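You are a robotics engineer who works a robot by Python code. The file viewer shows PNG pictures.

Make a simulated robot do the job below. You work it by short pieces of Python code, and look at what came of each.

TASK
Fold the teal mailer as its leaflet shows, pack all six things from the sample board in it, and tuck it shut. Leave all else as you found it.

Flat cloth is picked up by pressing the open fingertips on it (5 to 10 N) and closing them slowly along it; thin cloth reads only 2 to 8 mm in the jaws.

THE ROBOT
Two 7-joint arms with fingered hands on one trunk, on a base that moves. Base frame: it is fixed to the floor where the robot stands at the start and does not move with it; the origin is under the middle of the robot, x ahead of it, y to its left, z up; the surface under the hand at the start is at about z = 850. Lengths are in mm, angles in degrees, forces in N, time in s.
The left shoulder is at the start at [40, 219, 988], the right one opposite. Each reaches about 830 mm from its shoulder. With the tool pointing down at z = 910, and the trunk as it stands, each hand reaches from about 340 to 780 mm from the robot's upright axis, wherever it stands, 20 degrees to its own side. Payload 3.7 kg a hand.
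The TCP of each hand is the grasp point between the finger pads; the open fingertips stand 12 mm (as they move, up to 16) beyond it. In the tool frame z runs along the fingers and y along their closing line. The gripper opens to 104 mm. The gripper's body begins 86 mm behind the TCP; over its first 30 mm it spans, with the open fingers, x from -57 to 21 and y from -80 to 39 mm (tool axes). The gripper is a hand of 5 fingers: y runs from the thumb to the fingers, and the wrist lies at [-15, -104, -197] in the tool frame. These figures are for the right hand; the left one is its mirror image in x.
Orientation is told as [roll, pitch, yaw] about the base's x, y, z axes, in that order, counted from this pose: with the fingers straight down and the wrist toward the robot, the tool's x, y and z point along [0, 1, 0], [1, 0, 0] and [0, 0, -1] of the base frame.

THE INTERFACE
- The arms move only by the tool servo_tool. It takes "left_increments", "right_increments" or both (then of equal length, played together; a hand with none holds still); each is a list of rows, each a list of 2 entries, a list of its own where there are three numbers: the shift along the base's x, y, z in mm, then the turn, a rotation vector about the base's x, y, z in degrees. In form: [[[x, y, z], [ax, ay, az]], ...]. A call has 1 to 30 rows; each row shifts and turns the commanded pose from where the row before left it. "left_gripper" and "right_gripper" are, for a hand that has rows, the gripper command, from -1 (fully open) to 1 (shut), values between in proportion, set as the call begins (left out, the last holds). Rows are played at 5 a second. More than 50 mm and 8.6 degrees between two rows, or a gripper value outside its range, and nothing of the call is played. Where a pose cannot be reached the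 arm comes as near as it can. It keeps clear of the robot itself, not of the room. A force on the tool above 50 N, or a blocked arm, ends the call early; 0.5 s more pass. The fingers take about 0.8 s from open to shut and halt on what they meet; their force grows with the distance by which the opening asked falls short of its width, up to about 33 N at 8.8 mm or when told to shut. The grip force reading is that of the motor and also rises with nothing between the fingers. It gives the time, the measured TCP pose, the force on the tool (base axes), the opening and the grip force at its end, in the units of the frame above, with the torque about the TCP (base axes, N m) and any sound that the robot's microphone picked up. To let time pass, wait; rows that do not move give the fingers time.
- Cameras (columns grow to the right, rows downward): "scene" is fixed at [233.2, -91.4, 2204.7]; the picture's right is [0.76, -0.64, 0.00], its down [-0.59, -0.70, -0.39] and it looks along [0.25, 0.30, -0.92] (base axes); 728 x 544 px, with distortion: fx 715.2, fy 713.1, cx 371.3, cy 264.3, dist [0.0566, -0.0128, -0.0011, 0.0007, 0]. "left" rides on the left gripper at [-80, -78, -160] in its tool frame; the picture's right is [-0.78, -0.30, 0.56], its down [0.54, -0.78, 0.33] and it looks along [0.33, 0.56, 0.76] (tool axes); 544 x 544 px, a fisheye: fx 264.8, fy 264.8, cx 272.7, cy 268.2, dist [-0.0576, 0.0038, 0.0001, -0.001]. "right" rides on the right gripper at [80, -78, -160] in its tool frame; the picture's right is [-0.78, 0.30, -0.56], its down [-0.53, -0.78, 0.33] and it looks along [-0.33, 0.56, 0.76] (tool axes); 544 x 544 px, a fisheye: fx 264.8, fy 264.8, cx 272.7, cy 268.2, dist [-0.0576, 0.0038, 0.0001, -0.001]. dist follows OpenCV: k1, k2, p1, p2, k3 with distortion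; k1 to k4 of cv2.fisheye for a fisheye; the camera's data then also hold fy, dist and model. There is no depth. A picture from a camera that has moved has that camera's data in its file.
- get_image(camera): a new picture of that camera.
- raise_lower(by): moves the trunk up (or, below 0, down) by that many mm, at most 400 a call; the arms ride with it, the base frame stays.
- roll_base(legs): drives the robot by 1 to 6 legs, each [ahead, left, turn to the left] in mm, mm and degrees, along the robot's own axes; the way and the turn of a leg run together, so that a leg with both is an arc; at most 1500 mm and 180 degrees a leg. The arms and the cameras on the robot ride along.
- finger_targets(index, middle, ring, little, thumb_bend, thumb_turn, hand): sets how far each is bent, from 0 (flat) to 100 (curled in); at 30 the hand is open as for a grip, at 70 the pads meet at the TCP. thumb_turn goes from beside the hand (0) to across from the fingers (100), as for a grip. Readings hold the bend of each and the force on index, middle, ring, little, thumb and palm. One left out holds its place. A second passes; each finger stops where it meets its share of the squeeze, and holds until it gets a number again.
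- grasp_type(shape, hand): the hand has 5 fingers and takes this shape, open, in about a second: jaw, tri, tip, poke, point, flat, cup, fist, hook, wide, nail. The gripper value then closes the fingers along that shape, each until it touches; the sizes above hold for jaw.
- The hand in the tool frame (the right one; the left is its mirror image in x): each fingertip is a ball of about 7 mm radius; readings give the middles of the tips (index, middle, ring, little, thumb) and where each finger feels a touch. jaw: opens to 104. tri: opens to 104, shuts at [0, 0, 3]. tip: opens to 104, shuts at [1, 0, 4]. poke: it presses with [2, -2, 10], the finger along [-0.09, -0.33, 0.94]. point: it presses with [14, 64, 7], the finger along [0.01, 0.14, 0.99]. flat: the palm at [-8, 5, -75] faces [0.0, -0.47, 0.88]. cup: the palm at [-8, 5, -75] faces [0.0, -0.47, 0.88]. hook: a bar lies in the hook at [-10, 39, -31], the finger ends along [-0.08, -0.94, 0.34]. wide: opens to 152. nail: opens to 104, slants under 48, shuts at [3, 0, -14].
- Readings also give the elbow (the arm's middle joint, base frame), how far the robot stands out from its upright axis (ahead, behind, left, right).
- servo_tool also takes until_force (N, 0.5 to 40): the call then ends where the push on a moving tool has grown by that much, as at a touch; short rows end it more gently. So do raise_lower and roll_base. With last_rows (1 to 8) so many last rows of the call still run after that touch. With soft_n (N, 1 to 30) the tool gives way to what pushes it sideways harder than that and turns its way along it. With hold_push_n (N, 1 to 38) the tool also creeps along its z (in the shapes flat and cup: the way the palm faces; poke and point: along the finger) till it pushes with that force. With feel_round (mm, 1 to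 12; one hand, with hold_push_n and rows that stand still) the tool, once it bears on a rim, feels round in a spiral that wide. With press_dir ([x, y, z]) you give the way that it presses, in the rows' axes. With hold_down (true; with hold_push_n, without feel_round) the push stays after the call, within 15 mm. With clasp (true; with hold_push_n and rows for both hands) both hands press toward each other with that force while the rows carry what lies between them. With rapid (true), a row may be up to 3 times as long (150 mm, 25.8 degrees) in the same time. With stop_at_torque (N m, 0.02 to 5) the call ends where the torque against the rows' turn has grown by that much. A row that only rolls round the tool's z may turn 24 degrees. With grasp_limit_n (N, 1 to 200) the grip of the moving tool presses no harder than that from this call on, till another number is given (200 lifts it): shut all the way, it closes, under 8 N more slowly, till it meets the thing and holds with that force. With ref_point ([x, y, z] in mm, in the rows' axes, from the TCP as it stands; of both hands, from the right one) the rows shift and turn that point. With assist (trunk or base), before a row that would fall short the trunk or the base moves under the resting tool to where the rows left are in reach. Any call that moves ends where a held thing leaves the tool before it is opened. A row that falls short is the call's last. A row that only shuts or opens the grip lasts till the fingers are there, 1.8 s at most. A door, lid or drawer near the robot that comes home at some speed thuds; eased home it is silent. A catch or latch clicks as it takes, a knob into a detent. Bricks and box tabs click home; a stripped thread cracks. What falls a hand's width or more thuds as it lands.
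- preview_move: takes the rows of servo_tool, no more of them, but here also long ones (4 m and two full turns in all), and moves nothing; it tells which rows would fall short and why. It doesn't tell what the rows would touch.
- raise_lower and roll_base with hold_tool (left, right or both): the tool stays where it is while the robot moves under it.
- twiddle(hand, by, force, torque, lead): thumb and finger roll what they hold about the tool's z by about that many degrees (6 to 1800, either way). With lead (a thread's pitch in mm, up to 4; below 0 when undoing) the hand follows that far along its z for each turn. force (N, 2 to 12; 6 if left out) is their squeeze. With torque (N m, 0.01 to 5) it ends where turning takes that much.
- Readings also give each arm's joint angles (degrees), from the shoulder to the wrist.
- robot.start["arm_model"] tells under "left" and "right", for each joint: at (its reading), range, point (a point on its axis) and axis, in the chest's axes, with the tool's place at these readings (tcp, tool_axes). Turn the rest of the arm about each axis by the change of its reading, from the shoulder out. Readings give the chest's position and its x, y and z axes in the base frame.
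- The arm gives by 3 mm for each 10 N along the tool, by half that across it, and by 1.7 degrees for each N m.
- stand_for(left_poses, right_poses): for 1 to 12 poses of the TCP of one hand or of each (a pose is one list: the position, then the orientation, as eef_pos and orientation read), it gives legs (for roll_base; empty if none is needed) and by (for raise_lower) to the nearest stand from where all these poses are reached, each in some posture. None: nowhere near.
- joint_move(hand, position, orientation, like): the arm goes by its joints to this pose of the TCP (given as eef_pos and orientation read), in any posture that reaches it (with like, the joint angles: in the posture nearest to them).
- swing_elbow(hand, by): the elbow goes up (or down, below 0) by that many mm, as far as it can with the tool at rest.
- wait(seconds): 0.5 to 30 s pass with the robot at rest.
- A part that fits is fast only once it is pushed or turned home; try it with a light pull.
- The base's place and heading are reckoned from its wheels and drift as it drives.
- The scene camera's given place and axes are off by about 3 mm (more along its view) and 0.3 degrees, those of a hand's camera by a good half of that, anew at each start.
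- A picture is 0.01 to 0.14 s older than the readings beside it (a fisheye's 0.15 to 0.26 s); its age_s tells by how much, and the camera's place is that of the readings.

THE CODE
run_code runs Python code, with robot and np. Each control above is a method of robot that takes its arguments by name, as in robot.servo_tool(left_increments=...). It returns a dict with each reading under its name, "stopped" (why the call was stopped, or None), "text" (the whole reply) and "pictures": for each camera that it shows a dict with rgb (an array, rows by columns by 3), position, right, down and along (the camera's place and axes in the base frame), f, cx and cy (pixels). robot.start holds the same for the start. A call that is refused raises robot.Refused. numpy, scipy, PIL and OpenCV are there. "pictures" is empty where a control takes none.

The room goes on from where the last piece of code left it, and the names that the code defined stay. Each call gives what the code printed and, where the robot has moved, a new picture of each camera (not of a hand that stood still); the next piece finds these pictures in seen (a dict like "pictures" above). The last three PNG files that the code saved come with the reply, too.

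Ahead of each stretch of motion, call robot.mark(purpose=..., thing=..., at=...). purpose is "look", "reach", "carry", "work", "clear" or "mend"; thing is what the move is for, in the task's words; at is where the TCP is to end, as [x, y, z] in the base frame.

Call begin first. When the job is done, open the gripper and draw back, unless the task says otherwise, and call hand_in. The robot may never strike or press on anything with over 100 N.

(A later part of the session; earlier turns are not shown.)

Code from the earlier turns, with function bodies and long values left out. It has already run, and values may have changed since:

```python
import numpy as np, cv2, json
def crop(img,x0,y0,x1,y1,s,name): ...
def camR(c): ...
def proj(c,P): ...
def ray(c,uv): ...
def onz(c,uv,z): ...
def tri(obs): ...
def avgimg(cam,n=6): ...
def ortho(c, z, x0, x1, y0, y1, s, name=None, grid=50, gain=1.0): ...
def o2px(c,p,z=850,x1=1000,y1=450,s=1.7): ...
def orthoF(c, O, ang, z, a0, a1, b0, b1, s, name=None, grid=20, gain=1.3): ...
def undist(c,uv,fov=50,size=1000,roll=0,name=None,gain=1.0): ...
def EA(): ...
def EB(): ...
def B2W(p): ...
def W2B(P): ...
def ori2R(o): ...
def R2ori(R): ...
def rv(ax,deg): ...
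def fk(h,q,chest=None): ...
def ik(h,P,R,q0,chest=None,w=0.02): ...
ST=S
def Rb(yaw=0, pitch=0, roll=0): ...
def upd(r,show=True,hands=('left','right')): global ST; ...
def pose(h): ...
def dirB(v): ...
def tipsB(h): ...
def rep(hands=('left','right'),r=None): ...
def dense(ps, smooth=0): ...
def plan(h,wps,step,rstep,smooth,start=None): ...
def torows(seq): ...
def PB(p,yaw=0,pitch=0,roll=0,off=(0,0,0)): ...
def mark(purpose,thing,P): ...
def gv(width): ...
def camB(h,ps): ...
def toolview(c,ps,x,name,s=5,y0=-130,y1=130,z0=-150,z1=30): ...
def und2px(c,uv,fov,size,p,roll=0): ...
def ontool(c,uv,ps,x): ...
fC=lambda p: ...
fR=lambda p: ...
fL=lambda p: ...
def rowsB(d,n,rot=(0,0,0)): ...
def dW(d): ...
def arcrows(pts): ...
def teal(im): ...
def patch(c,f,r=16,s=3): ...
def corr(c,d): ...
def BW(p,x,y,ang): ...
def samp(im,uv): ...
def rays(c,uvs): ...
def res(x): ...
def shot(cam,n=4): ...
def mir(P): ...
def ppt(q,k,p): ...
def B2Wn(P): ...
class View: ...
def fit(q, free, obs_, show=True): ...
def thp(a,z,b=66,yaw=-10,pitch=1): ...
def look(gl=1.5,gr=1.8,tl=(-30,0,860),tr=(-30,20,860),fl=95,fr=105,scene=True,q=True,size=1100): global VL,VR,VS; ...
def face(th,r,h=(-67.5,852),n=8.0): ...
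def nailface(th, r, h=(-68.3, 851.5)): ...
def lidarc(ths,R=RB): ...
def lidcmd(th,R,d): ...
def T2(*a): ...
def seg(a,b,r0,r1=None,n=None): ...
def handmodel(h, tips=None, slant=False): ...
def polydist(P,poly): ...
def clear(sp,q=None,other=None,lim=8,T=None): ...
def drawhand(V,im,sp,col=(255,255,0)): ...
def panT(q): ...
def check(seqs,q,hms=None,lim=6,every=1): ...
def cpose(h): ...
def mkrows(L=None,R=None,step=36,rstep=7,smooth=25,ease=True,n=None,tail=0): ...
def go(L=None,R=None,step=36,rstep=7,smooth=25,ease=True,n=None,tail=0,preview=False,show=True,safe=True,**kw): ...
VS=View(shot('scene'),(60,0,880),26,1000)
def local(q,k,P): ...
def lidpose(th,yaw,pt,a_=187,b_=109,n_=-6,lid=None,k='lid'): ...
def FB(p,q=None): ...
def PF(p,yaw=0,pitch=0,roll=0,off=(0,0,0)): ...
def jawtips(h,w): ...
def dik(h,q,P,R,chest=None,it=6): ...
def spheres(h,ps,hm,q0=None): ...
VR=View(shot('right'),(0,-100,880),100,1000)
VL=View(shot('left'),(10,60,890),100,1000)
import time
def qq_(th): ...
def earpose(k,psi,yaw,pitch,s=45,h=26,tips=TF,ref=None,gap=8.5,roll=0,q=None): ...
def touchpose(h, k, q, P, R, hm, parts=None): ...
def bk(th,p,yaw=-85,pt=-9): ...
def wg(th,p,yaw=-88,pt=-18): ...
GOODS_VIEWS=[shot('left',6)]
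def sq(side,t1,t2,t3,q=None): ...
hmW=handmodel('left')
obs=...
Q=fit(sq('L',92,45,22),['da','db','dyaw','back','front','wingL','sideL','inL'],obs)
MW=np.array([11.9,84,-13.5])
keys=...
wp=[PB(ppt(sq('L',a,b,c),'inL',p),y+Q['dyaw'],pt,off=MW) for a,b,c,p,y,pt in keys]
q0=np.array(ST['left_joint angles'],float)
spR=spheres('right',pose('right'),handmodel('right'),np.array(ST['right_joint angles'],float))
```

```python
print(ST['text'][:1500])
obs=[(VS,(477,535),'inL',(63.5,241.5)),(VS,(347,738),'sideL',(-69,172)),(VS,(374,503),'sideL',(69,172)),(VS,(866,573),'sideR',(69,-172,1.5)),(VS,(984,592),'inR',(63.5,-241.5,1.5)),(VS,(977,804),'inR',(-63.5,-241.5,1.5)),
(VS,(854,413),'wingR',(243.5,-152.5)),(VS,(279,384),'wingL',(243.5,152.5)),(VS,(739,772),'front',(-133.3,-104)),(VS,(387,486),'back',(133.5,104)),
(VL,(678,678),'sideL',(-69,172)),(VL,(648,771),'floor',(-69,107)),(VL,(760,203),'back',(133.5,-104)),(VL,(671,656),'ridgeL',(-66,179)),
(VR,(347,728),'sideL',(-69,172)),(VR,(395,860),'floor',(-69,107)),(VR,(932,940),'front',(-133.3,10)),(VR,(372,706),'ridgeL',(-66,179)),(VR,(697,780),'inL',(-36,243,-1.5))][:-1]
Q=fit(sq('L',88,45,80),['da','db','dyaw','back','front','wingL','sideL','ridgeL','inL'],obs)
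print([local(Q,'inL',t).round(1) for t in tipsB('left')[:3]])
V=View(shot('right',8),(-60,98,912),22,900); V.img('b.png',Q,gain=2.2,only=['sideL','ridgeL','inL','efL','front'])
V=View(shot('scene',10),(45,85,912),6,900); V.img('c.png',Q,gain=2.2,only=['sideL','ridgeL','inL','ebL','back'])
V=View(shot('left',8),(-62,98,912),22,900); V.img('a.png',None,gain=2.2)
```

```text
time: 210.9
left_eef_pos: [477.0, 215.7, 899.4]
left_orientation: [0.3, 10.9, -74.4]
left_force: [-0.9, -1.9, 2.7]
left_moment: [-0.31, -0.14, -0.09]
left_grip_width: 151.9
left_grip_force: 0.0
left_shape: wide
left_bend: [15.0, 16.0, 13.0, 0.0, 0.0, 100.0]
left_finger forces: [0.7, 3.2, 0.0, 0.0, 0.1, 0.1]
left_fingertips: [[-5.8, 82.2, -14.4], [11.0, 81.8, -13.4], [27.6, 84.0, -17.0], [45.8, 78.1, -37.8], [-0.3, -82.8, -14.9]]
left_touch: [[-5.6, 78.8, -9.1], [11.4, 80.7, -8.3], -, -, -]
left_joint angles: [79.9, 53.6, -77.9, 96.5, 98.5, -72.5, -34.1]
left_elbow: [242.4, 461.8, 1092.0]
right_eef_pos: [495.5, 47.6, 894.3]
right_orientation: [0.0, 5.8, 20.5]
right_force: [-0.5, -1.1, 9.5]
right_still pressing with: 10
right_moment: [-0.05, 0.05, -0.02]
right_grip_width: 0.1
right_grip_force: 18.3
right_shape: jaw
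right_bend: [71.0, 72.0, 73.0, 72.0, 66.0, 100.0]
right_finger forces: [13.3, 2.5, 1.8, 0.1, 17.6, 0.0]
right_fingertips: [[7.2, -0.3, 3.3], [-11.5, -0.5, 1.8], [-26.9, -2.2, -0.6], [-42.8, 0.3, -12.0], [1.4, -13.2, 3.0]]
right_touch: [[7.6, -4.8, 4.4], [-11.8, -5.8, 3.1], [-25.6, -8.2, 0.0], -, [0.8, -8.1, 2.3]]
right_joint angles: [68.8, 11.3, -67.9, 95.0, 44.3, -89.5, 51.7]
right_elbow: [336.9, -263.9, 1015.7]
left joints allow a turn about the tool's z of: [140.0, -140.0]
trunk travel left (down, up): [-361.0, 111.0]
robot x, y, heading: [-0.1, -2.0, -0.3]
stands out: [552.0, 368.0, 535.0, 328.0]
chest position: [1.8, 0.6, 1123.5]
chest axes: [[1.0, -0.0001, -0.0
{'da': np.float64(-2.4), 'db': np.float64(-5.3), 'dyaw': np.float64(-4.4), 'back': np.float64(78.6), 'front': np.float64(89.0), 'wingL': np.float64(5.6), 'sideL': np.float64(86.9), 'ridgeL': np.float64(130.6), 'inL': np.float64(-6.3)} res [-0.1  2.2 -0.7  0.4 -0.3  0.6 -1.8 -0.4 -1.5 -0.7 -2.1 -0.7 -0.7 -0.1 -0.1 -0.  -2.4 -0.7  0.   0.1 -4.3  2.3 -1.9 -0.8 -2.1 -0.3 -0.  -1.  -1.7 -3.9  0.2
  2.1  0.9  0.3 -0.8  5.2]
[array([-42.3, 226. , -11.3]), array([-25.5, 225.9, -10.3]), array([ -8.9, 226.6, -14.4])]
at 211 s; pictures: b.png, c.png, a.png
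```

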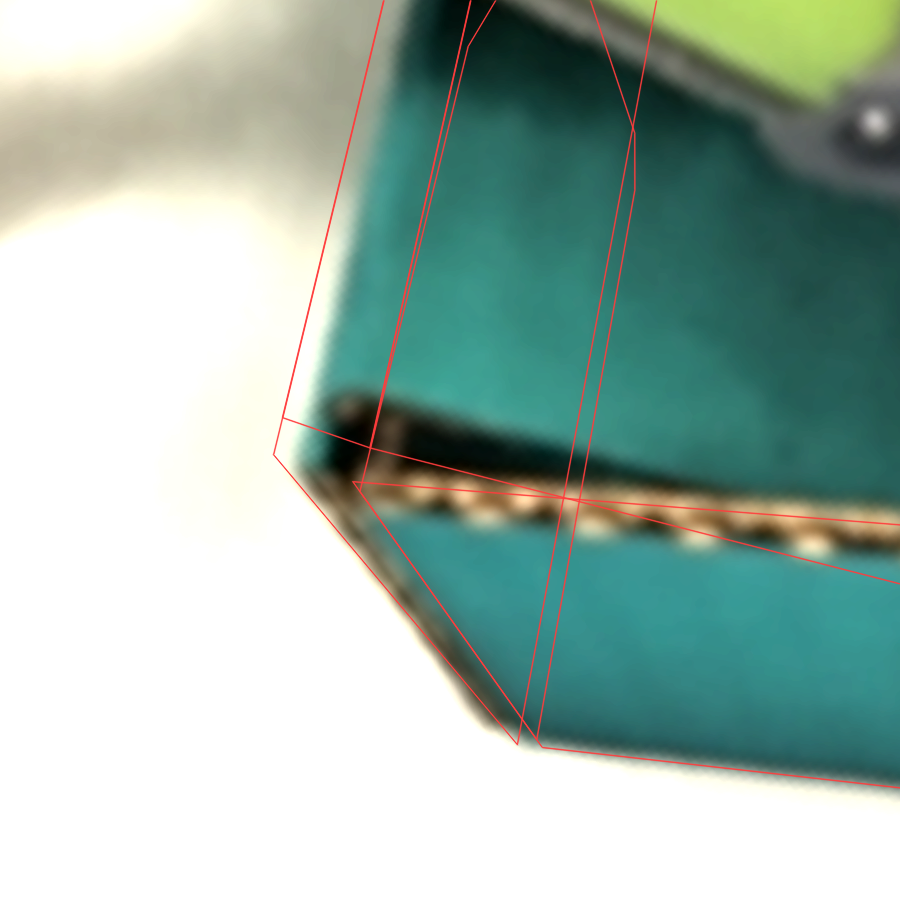

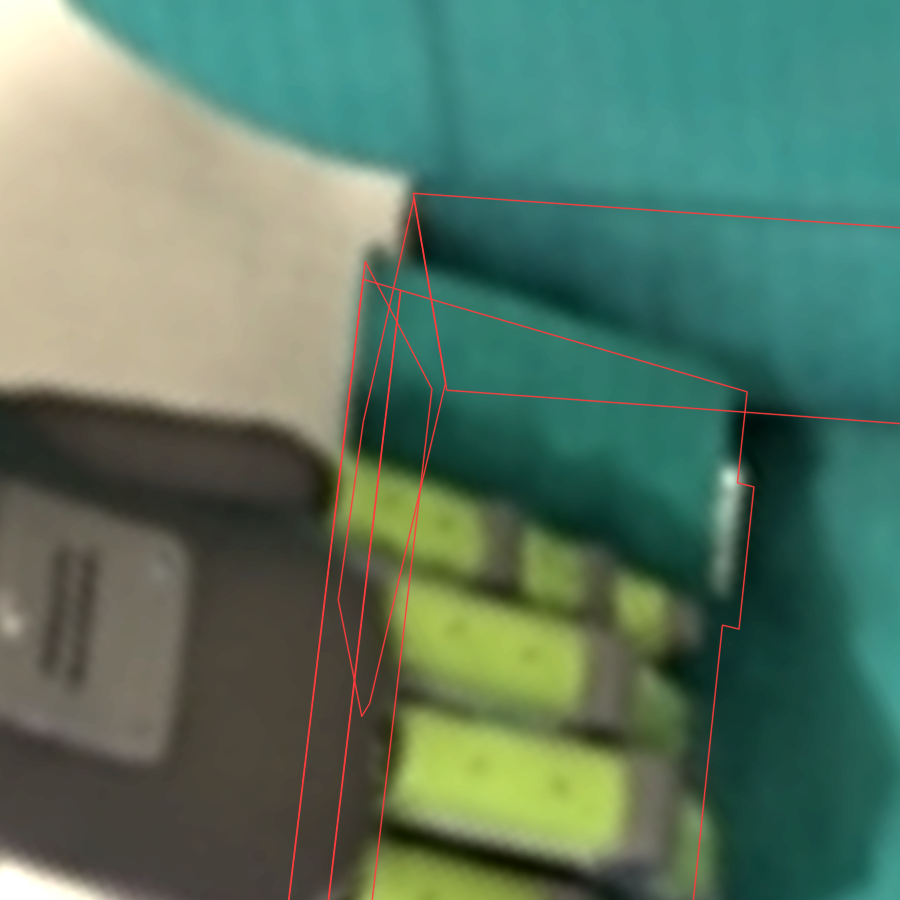

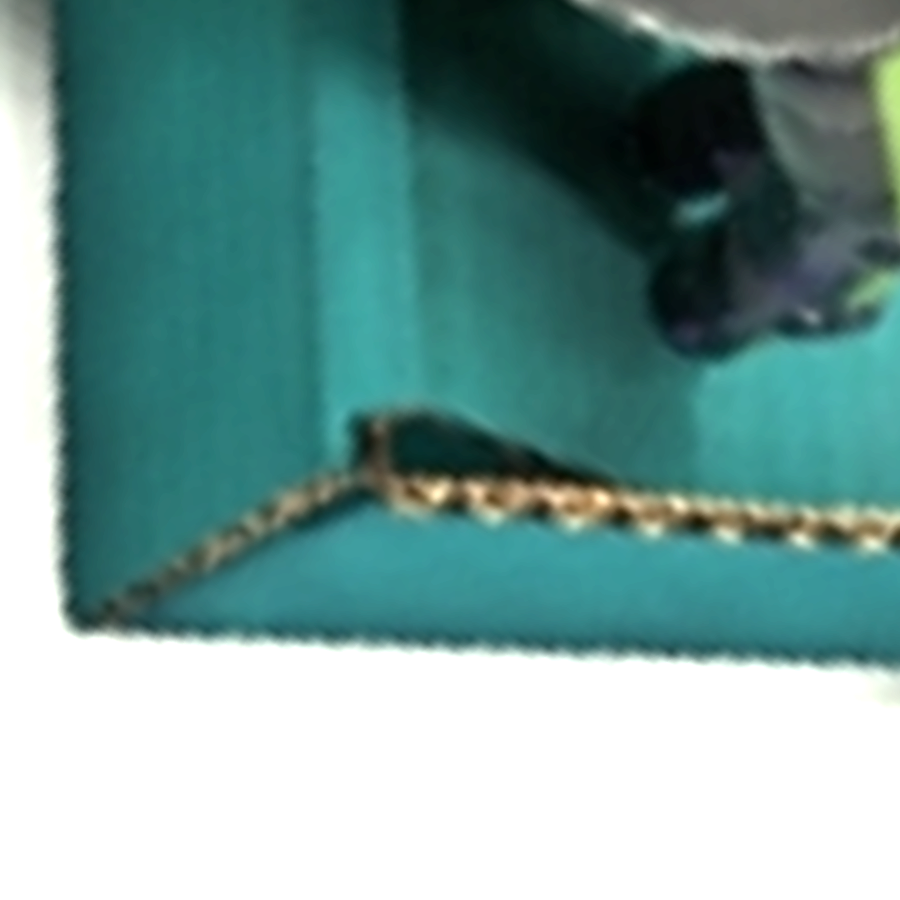

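```python
Q.update(sideL=89,ridgeL=45,inL=78)
IW=np.array([-6.3,82.5,-14.4])
keys=[(90,45,50,(-26,227,-10),-89,0),(88,38,30,(-26,227,-10),-89,-12),(76,30,26,(-26,226,-12),-89,-18),(58,26,24,(-26,226,-15),-89,-18),(42,24,22,(-22,228,-20),-88,-15)]
wp=[PB(ppt(sq('L',a,b,c),'inL',p),y+Q['dyaw'],pt,off=MW) for a,b,c,p,y,pt in keys]
q0=np.array(ST['left_joint angles'],float)
for (a,b,c,*_),w in zip(keys,wp):
    print(a,b,c,W2B(w[0]+w[1]@MW).round(),clear(spheres('left',w,hmW,q0),sq('L',a,b,c),spR,lim=8),q0.round())
def wgw(th,p,yaw,pt): return PB(ppt({**Q,'back':th},'wingL',p),yaw+Q['dyaw'],pt,off=IW)
nud=[(78,PF((55,195,985),-82,-10,off=IW)),(78,wgw(78,(212,178,-24),-80,-8)),(78,wgw(78,(212,137,-22),-80,-8)),(87,wgw(87,(212,136,-10),-84,-8)),(96,wgw(96,(212,136,-9),-86,-8))]
for th,w in nud:
    print(th,W2B(w[0]+w[1]@IW).round(),clear(spheres('left',w,hmW,q0),{**sq('L',48,25,25),'back':th},spR,lim=9),q0.round())
```

```text
90 45 50 [-24.  49. 928.] indextip/inL:2 middletip/inL:1 ringtip/inL:5 [ 76.  58. -74.  98. 106. -66. -40.]
88 38 30 [-23.  61. 951.] indextip/inL:3 middletip/inL:1 ringtip/inL:6 [ 69.  64. -69.  97. 118. -59. -51.]
76 30 26 [-21.  94. 965.] indextip/inL:5 middletip/inL:3 [ 64.  69. -65.  96. 128. -59. -62.]
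58 26 24 [-17. 138. 963.] middletip/inL:7 [ 62.  73. -64.  93. 132. -62. -69.]
42 24 22 [-10. 176. 950.]  [ 62.  76. -64.  91. 132. -66. -71.]
78 [ 68. 185. 985.]  [ 74.  63. -63.  69. 121. -78. -65.]
78 [125. 165. 988.]  [ 81.  50. -64.  49. 115. -83. -68.]
78 [124. 124. 988.] index/wingL:1 [ 81.  48. -65.  52. 114. -79. -63.]
87 [ 90. 125. 994.] index/wingL:-5 indextip/wingL:1 [ 79.  52. -64.  61. 115. -80. -62.]
96 [ 67. 126. 994.] index/wingL:0 indextip/wingL:0 [ 78.  55. -64.  67. 116. -80. -61.]
at 211 s; pictures: none, as the robot has not moved
```

```python
mark('mend','left inner wall of the mailer',wp[-1])
r=go(L=wp,step=18,rstep=6,smooth=10,tail=1); rep(('right',))
time.sleep(0.2)
look(tl=(0,120,910),tr=(0,120,910),fl=80,fr=80,q=False,scene=True)
```

```text
t 213.8 stopped: None
   | left_touch: [-, [7.3, 88.1, -6.2], -, -, -]
   | right_touch: [[6.0, -3.7, 3.8], [-9.3, -6.3, 2.2], [-25.9, -8.5, -1.2], -, [0.6, -8.0, 2.3]]
   | left joints allow a turn about the tool's z of: [120.0, -210.0]
  left tcpB [-19.4 256.  913.4] rpyB [ -0.2 -14.7 -92.2] F [ 0.3 -0.4  0.6] w 152.0 ff [0.1, 0.6, 0.1, 0.0, 0.1, 0.0] elbowB [-256.3  545.3 1087.9]
t 213.8 stopped: None
   | left_touch: [-, [7.3, 88.1, -6.2], -, -, -]
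   | right_touch: [[6.0, -3.7, 3.8], [-9.3, -6.3, 2.2], [-25.9, -8.5, -1.2], -, [0.6, -8.0, 2.3]]
   | left joints allow a turn about the tool's z of: [120.0, -210.0]
  right tcpB [-67.  -22.7 893.5] rpyB [0.1 5.7 0.9] F [-1.7 -1.3  9.8] w 0.1 ff [11.4, 3.5, 2.1, 0.1, 17.1, 0.1] elbowB [-323.9 -264.3 1015.5]
at 214 s; pictures: scene, left, a.png, b.png, c.png
```

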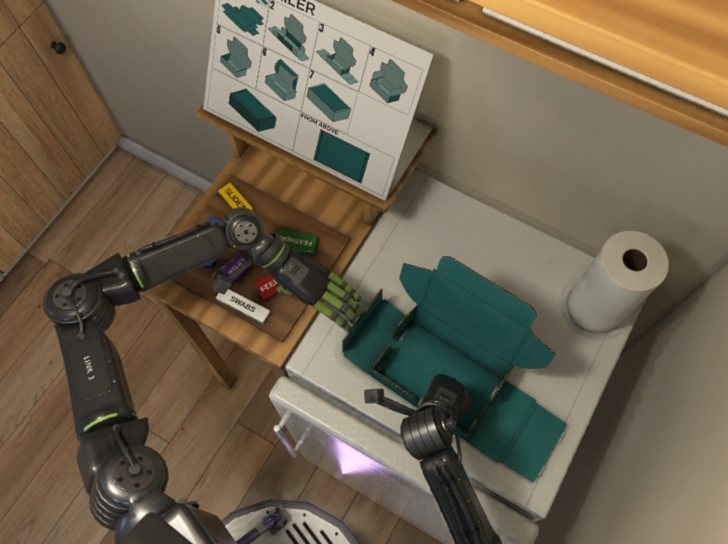

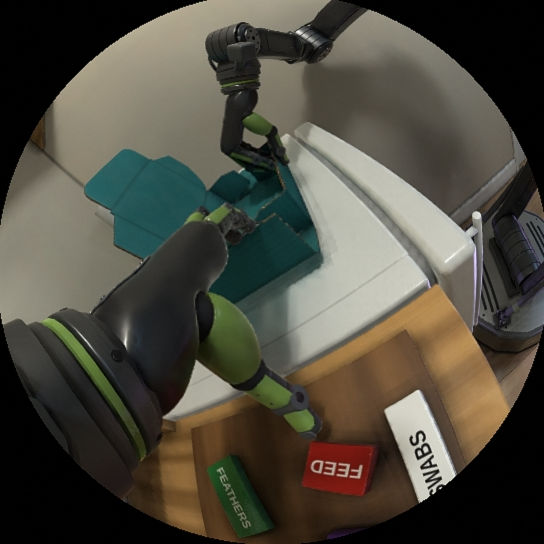

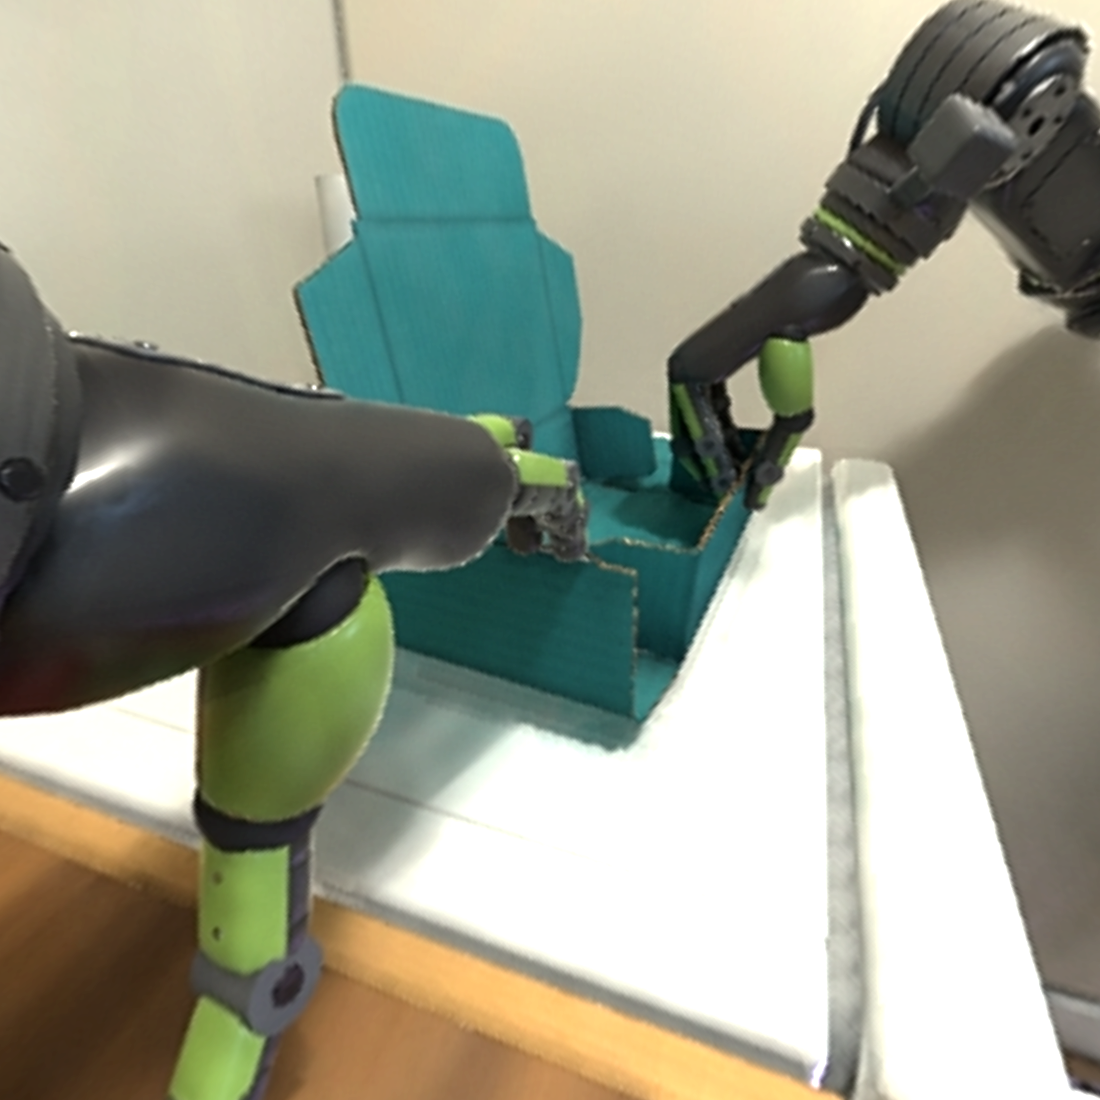

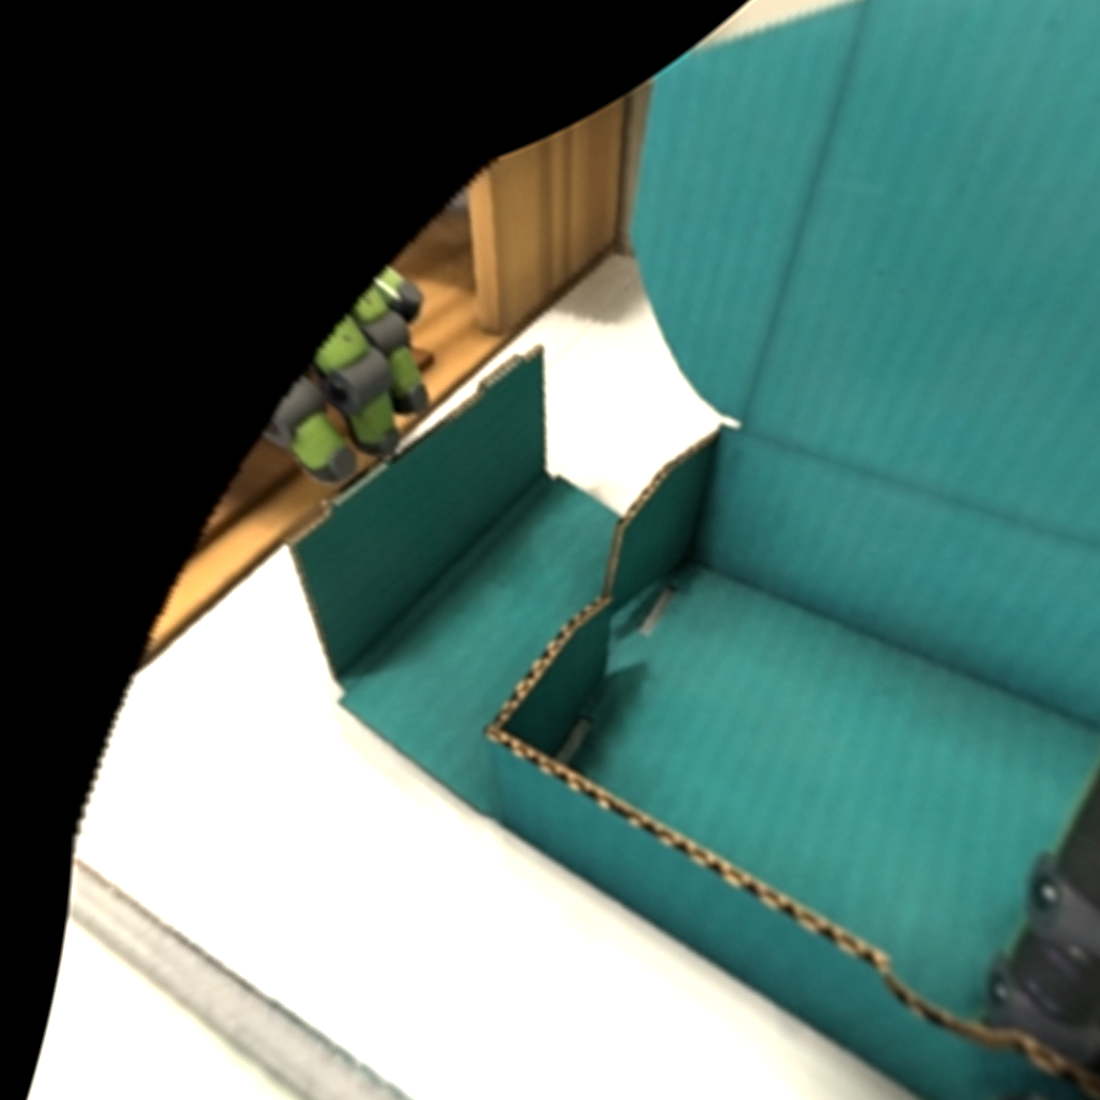

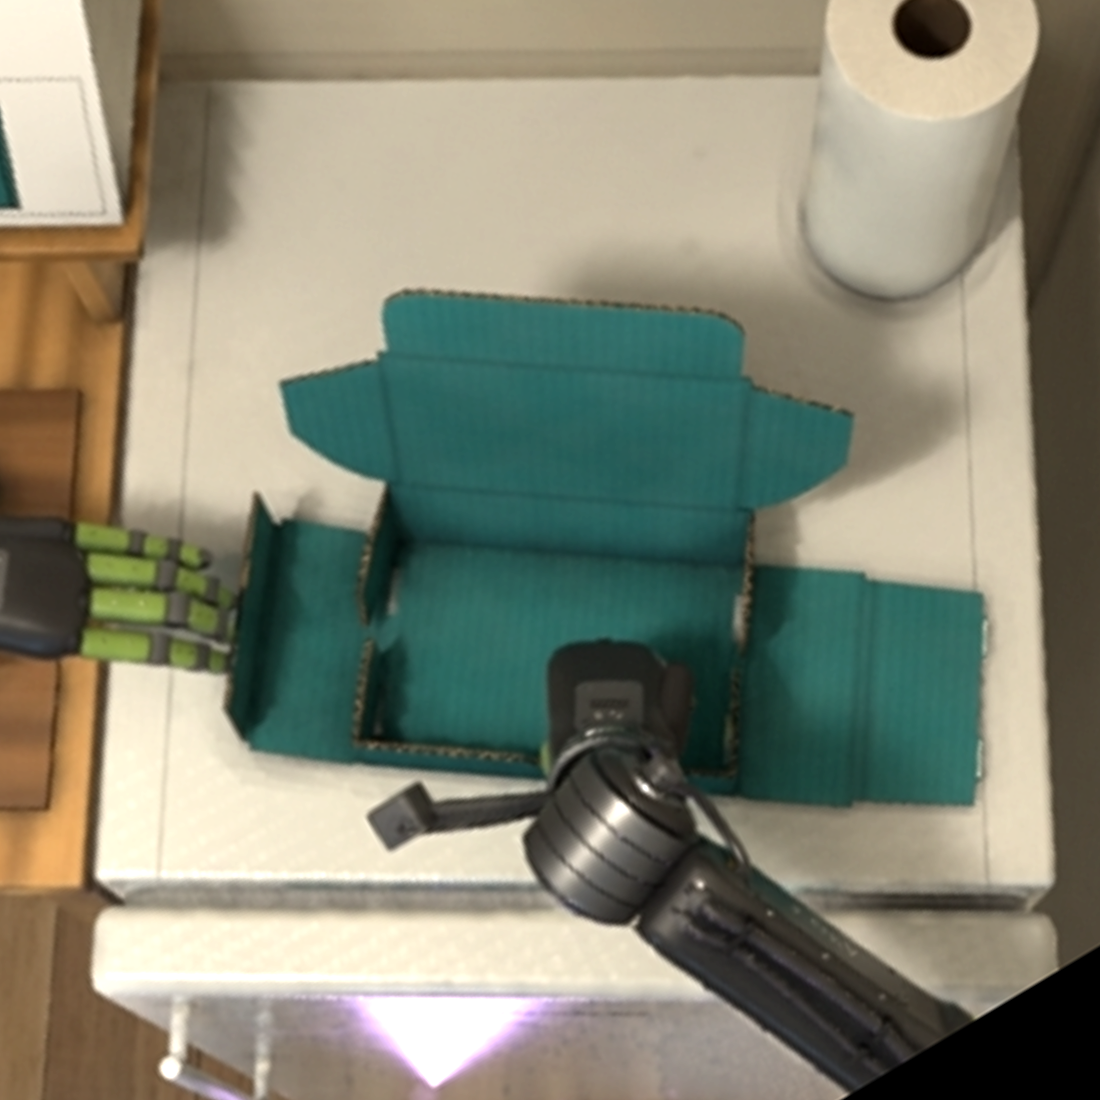

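```python
obs=[(VS,(226,710),'inL',(-63.5,241.5)),(VS,(257,493),'inL',(63.5,241.5)),(VS,(250,748),'sideL',(-69,172)),(VS,(282,519),'sideL',(69,172)),(VS,(866,573),'sideR',(69,-172,1.5)),(VS,(984,592),'inR',(63.5,-241.5,1.5)),(VS,(977,804),'inR',(-63.5,-241.5,1.5)),
(VS,(854,413),'wingR',(243.5,-152.5)),(VS,(279,384),'wingL',(243.5,152.5)),(VS,(739,772),'front',(-133.3,-104)),(VS,(357,744),'front',(-133.3,104)),
(VL,(635,573),'inL',(-63.5,241.5)),(VL,(641,722),'sideL',(-69,172)),(VL,(697,549),'front',(-133.3,104)),(VL,(295,289),'wingL',(243.5,152.5)),
(VR,(490,732),'front',(-133.3,104)),(VR,(291,544),'inL',(-63.5,241.5)),(VR,(340,702),'sideL',(-69,172)),(VR,(542,348),'inL',(63.5,241.5)),(VR,(557,476),'sideL',(69,172)),(VR,(720,428),'back',(133.5,104)),(VR,(620,522),'ebL',(116,169)),(VR,(607,598),'efL',(-115,169))]
Q=fit(sq('L',22,25,35),['da','db','dyaw','back','front','wingL','ebL','efL','sideL','inL'],obs)
print([local(Q,'inL',t).round(1) for t in tipsB('left')[:3]])
GOODS_VIEWS.append(shot('left',6))
```

```text
{'da': np.float64(-2.1), 'db': np.float64(-6.6), 'dyaw': np.float64(-4.4), 'back': np.float64(78.8), 'front': np.float64(87.2), 'wingL': np.float64(5.6), 'ebL': np.float64(82.1), 'efL': np.float64(89.2), 'sideL': np.float64(14.0), 'inL': np.float64(51.9)} res [ 0.4  1.4  0.1  1.   1.1  1.6  0.2  1.9 -1.1 -0.3 -0.8 -0.5 -1.3 -0.6 -0.   0.3  0.5  0.3 -2.2  0.4 -0.   0.9  0.5  0.2 -1.5 -1.9 -0.7 -1.8 -1.7 -0.7 -0.2
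 -1.6 -0.6  0.3  0.9 -0.2 -0.6 -0.3 -0.7  1.   1.2 -1.8 -0.3  0.3  1.4 -1.9]
[array([-40.5, 255.9, -10.7]), array([-23.6, 254.2, -10.9]), array([ -6.9, 258.2, -10.4])]
at 214 s; pictures: none, as the robot has not moved
```

```python
nud[0]=(78,PF((40,195,985),-83,-11,off=IW))
way=[PF((-20,190,965),-88,-14,off=MW)]+[w for _,w in nud]
mark('mend','back wall of the mailer',way[-1])
r=go(L=way,step=24,rstep=6,smooth=10,tail=1)
VR=View(shot('right',1),(20,120,930),80,900); VR.img('a.png',{**Q,'back':91},gain=1.8)
back=[wgw(85,(212,138,-11),-85,-8),wgw(85,(208,185,-16),-84,-10),PF((20,205,975),-86,-14,off=IW),PF((-27,200,945),-88,-16,off=MW)]
mark('mend','left inner wall of the mailer',back[-1])
r=go(L=back,step=24,rstep=6,smooth=10,tail=1)
time.sleep(0.2)
VR=View(shot('right'),(0,120,910),80,1100); VR.img('b.png',None,gain=1.8)
VS=View(shot('scene'),(60,0,880),26,1100); VS.img('c.png',None,gain=1.4)
```

```text
t 216.9 stopped: None
   | left_touch: [[-13.6, 78.5, -30.3], -, -, -, -]
   | right_touch: [[7.4, -3.6, 3.7], [-10.1, -5.9, 2.7], [-26.2, -8.3, -0.5], -, [0.5, -8.1, 1.6]]
   | left joints allow a turn about the tool's z of: [50.0, -230.0]
  left tcpB [ 76.1 204.6 967.8] rpyB [  0.2  -7.8 -90.2] F [0.7 0.5 0.9] w 151.6 ff [0.8, 0.1, 0.0, 0.1, 0.1, 0.0] elbowB [-174.8  460.1 1089.1]
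t 219.4 stopped: None
   | right_touch: [[2.5, -4.2, 4.5], [-9.8, -6.1, 3.2], [-25.8, -7.8, -0.9], -, [-1.4, -8.3, 3.1]]
   | left joints allow a turn about the tool's z of: [120.0, -210.0]
  left tcpB [-23.3 273.1 909. ] rpyB [ -0.2 -15.9 -92.4] F [ 0.1  0.1 -0.2] w 151.6 ff [0.0, 0.1, 0.0, 0.1, 0.0, 0.1] elbowB [-266.8  555.3 1090.1]
at 219 s; pictures: scene, left, a.png, b.png, c.png
```

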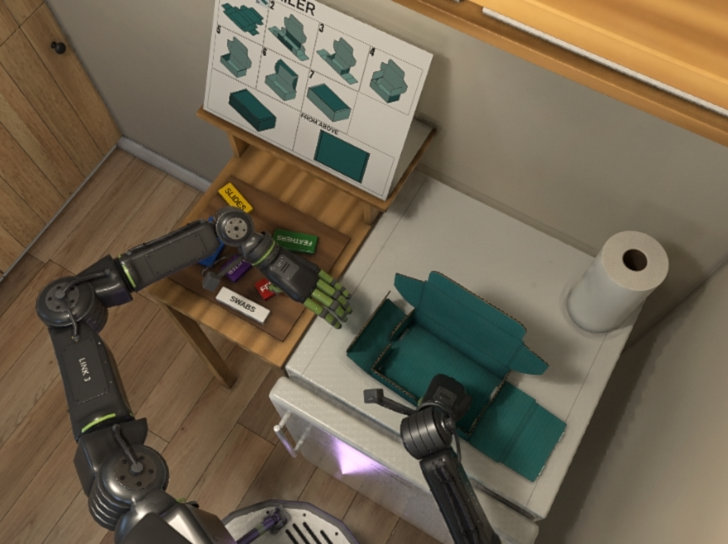

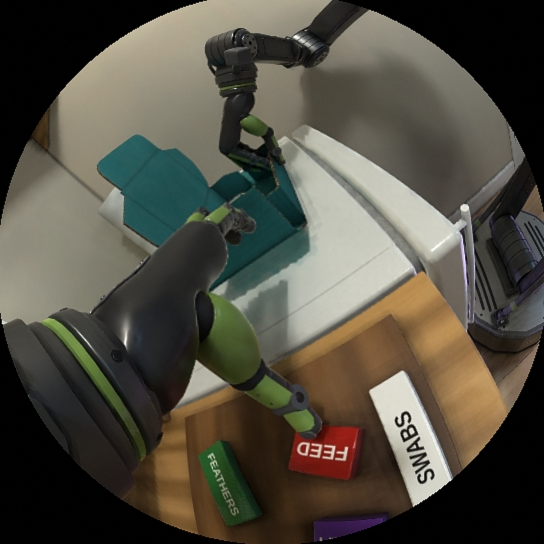

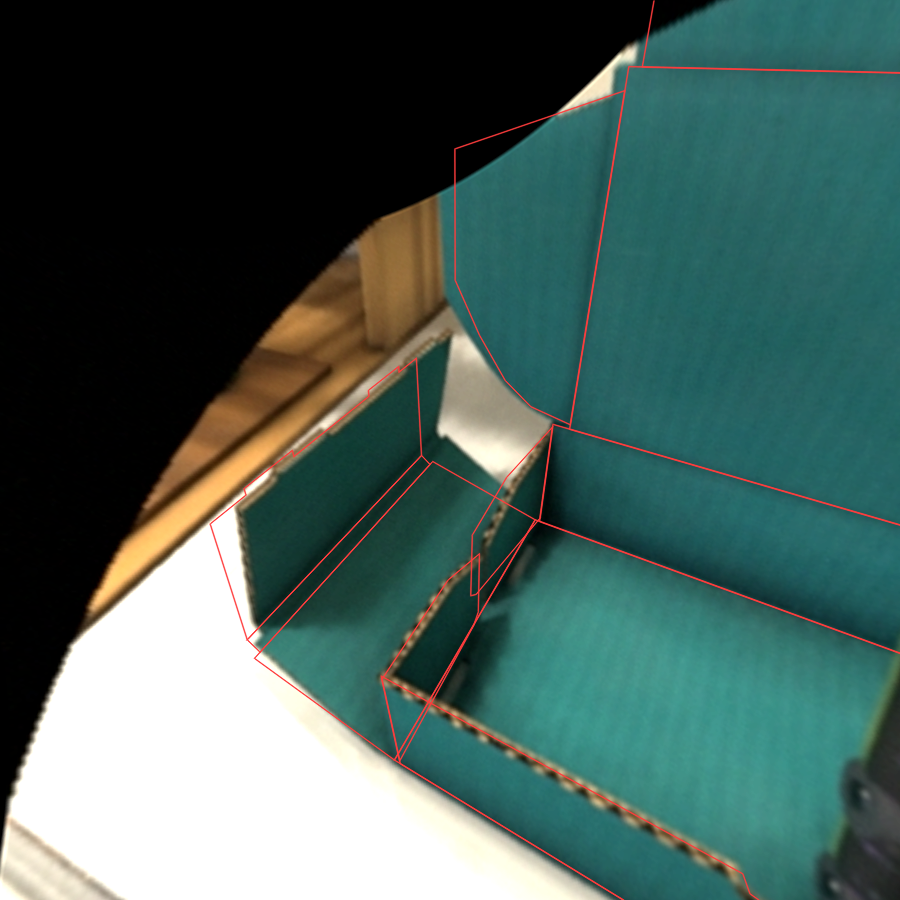

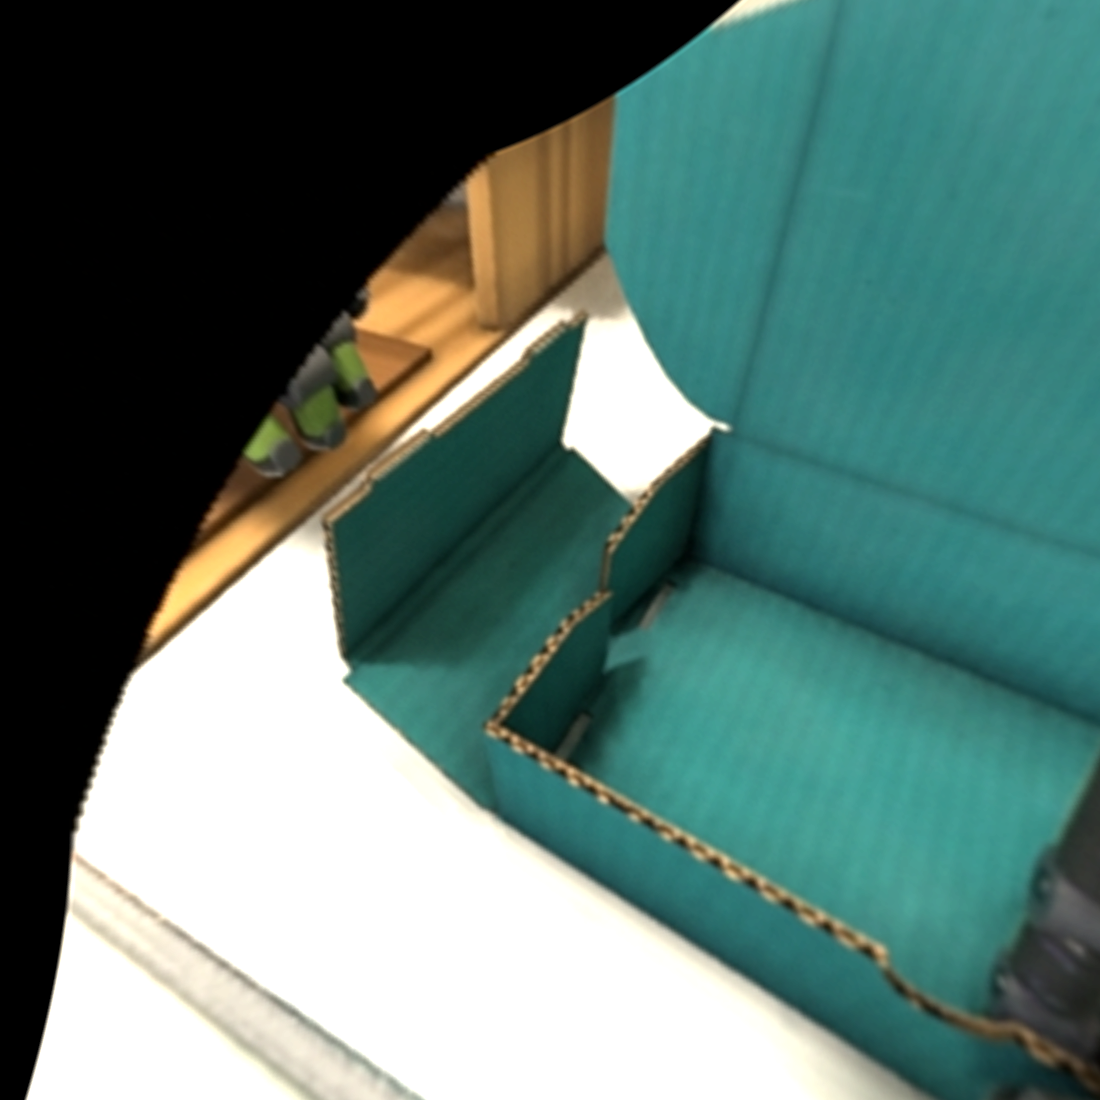

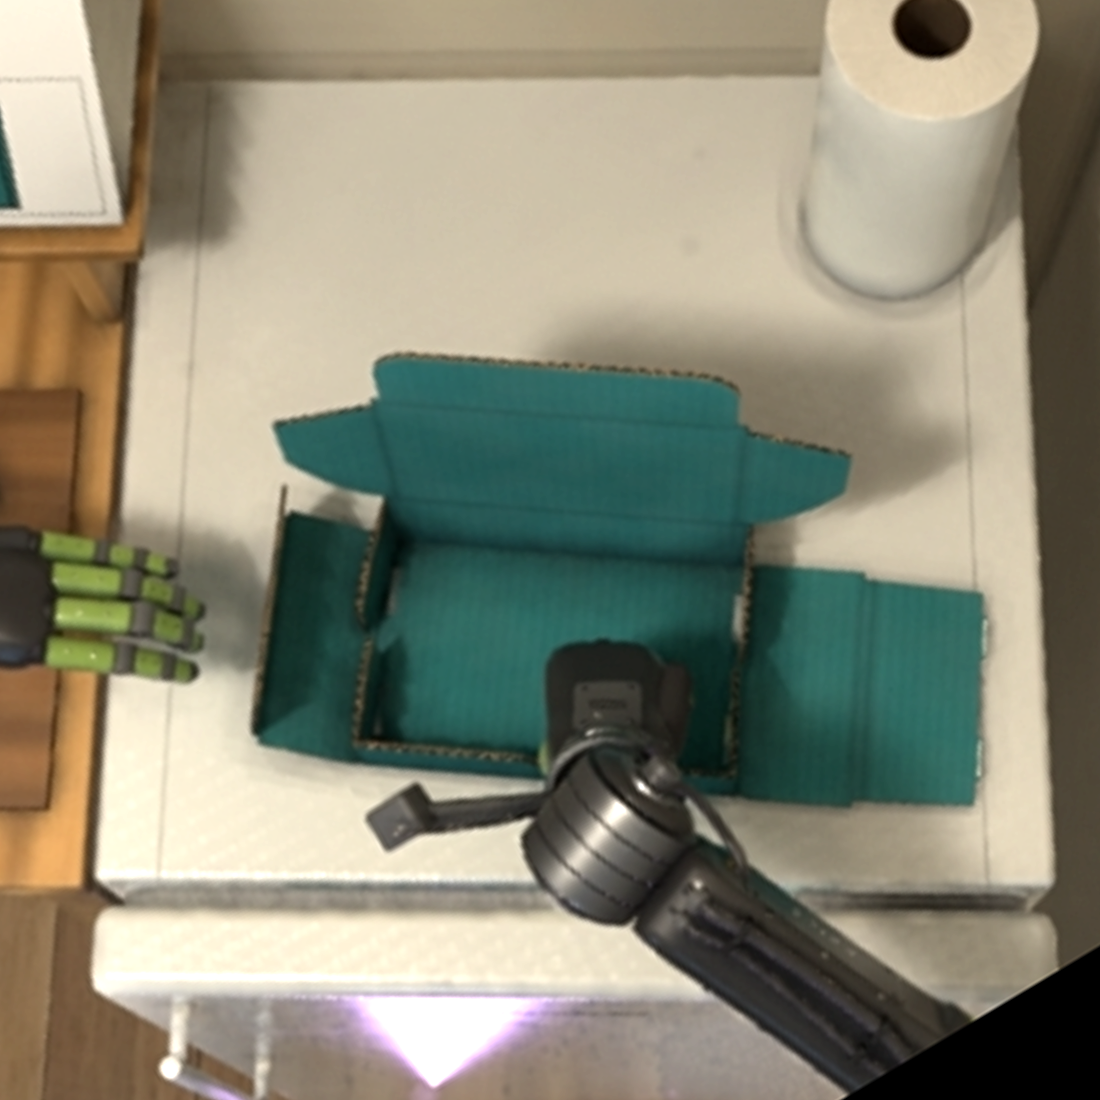

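```python
obs=[(VS,(254,730),'inL',(-63.5,241.5)),(VS,(284,486),'inL',(63.5,241.5)),(VS,(258,743),'sideL',(-69,172)),(VS,(291,511),'sideL',(69,172)),(VS,(866,573),'sideR',(69,-172,1.5)),(VS,(984,592),'inR',(63.5,-241.5,1.5)),(VS,(977,804),'inR',(-63.5,-241.5,1.5)),
(VS,(851,456),'wingR',(243.5,-152.5)),(VS,(274,424),'wingL',(243.5,152.5)),(VS,(739,772),'front',(-133.3,-104)),(VS,(357,744),'front',(-133.3,104)),(VS,(746,428),'lid',(268.5,-96)),
(VR,(490,727),'front',(-133.3,104)),(VR,(326,521),'inL',(-63.5,241.5)),(VR,(345,680),'sideL',(-69,172)),(VR,(584,317),'inL',(63.5,241.5)),(VR,(574,447),'sideL',(69,172)),(VR,(712,432),'back',(133.5,104)),(VR,(608,548),'ebL',(116,169)),(VR,(607,594),'efL',(-115,169))]
Q=fit({**sq('L',27,25,50),'back':85},['da','db','dyaw','back','front','wingL','ebL','efL','sideL','inL'],obs)
GOODS_VIEWS.append(shot('left',6))
keys=[(26,26,50,(-27,220,-24),-88,-9),(30,27,50,(-27,222,-11),-88,-9),(48,30,52,(-27,223,-10),-88,-13),(68,32,52,(-27,224,-9.5),-88,-16),(88,36,54,(-26,225,-9),-88,-13),(90,58,52,(-25,226,-9),-89,-4),(90,76,56,(-24,226,-9),-89,7),(90,85,67,(-24,226,-9),-89,18)]
wp=[PB(ppt(sq('L',a,b,c),'inL',p),y+Q['dyaw'],pt,off=MW) for a,b,c,p,y,pt in keys]
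q0=np.array(ST['left_joint angles'],float)
for (a,b,c,*_),w in zip(keys,wp):
    print(a,b,c,W2B(w[0]+w[1]@MW).round(),clear(spheres('left',w,hmW,q0),sq('L',a,b,c),spR,lim=8),q0.round())
```

```text
{'da': np.float64(-2.0), 'db': np.float64(-6.6), 'dyaw': np.float64(-4.5), 'back': np.float64(86.5), 'front': np.float64(88.1), 'wingL': np.float64(6.0), 'ebL': np.float64(81.3), 'efL': np.float64(88.3), 'sideL': np.float64(30.5), 'inL': np.float64(45.0)} res [ 4.2 -5.2  0.6  0.9  1.1  1.2 -0.   1.5 -1.1 -0.3 -0.8 -0.5 -1.3 -0.6  0.8 -0.5  0.2  0.1 -1.9 -0.1  0.3  0.3  0.  -0.2  0.5 -0.1 -1.3  0.3  0.1  1.   1.1
 -1.2 -2.   1.4  1.3 -0.7 -1.1  1.1  0.6 -0.8]
26 26 50 [-15. 180. 931.]  [ 62.  76. -63.  93. 124. -67. -66.]
30 27 50 [-16. 160. 934.] indextip/inL:5 middle/inL:7 middletip/inL:3 ringtip/inL:7 [ 63.  74. -63.  94. 123. -66. -63.]
48 30 52 [-19. 126. 947.] indextip/inL:3 middletip/inL:2 ringtip/inL:6 [ 62.  71. -63.  96. 124. -62. -61.]
68 32 52 [-22.  90. 949.] indextip/inL:2 middletip/inL:1 ringtip/inL:6 [ 62.  68. -63.  97. 123. -58. -59.]
88 36 54 [-23.  54. 933.] indextip/inL:1 middletip/inL:0 ringtip/inL:4 [ 64.  63. -66.  98. 116. -56. -51.]
90 58 52 [-23.  48. 913.] indextip/inL:0 middle/inL:7 middletip/inL:0 ringtip/inL:3 [ 70.  59. -70.  97. 107. -62. -44.]
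90 76 56 [-21.  54. 894.] index/inL:7 indextip/inL:0 middle/inL:6 middletip/inL:-1 ring/inL:8 ringtip/inL:3 [ 75.  55. -74.  96.  99. -70. -36.]
90 85 67 [-20.  65. 880.] index/inL:6 indextip/inL:0 middle/inL:5 middletip/inL:-1 ring/inL:6 ringtip/inL:2 little/ridgeL:6 little/inL:6 [ 80.  51. -78.  95.  94. -78. -31.]
at 219 s; pictures: none, as the robot has not moved
```

```python
keys=[(28,26,46,(-27,220,-22),-88,-9),(34,27,47,(-27,222,-11),-88,-10),(52,29,48,(-27,223,-10),-88,-14),(72,30,49,(-27,225,-9.5),-88,-17),(91,31,50,(-26,227,-9),-88,-15)]
wp=[PB(ppt(sq('L',a,b,c),'inL',p),y+Q['dyaw'],pt,off=MW) for a,b,c,p,y,pt in keys]
mark('work','left side wall of the mailer',wp[-1])
r=go(L=wp,step=13,rstep=4,smooth=8,tail=2); rep(('right',))
time.sleep(0.2)
Q=sq('L',90,32,50)
look(tl=(0,110,900),tr=(0,95,905),fl=75,fr=65,q=True,scene=True)
```

```text
t 222.6 stopped: None
   | left_mean force: [0.05, -0.01, -0.35]
   | right_mean force: [-0.44, -1.38, 10.09]
   | right_touch: [[7.3, -3.7, 4.2], [-10.0, -4.8, 3.3], -, -, [0.1, -8.0, 1.5]]
   | left joints allow a turn about the tool's z of: [140.0, -190.0]
  left tcpB [-32.8 128.8 903.4] rpyB [  0.  -15.3 -92.6] F [-0.8 -0.5  0.1] w 152.0 ff [0.0, 0.1, 0.1, 0.0, 0.0, 0.1] elbowB [-208.6  499.8 1057.8]
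t 222.6 stopped: None
   | left_mean force: [0.05, -0.01, -0.35]
   | right_mean force: [-0.44, -1.38, 10.09]
   | right_touch: [[7.3, -3.7, 4.2], [-10.0, -4.8, 3.3], -, -, [0.1, -8.0, 1.5]]
   | left joints allow a turn about the tool's z of: [140.0, -190.0]
  right tcpB [-67.5 -23.8 892.3] rpyB [-0.   5.7  0.9] F [-0.4 -1.7 10.6] w 0.1 ff [11.0, 4.4, 0.0, 0.0, 16.1, 0.0] elbowB [-325.6 -264.2 1014.3]
at 223 s; pictures: scene, left, a.png, b.png, c.png
```

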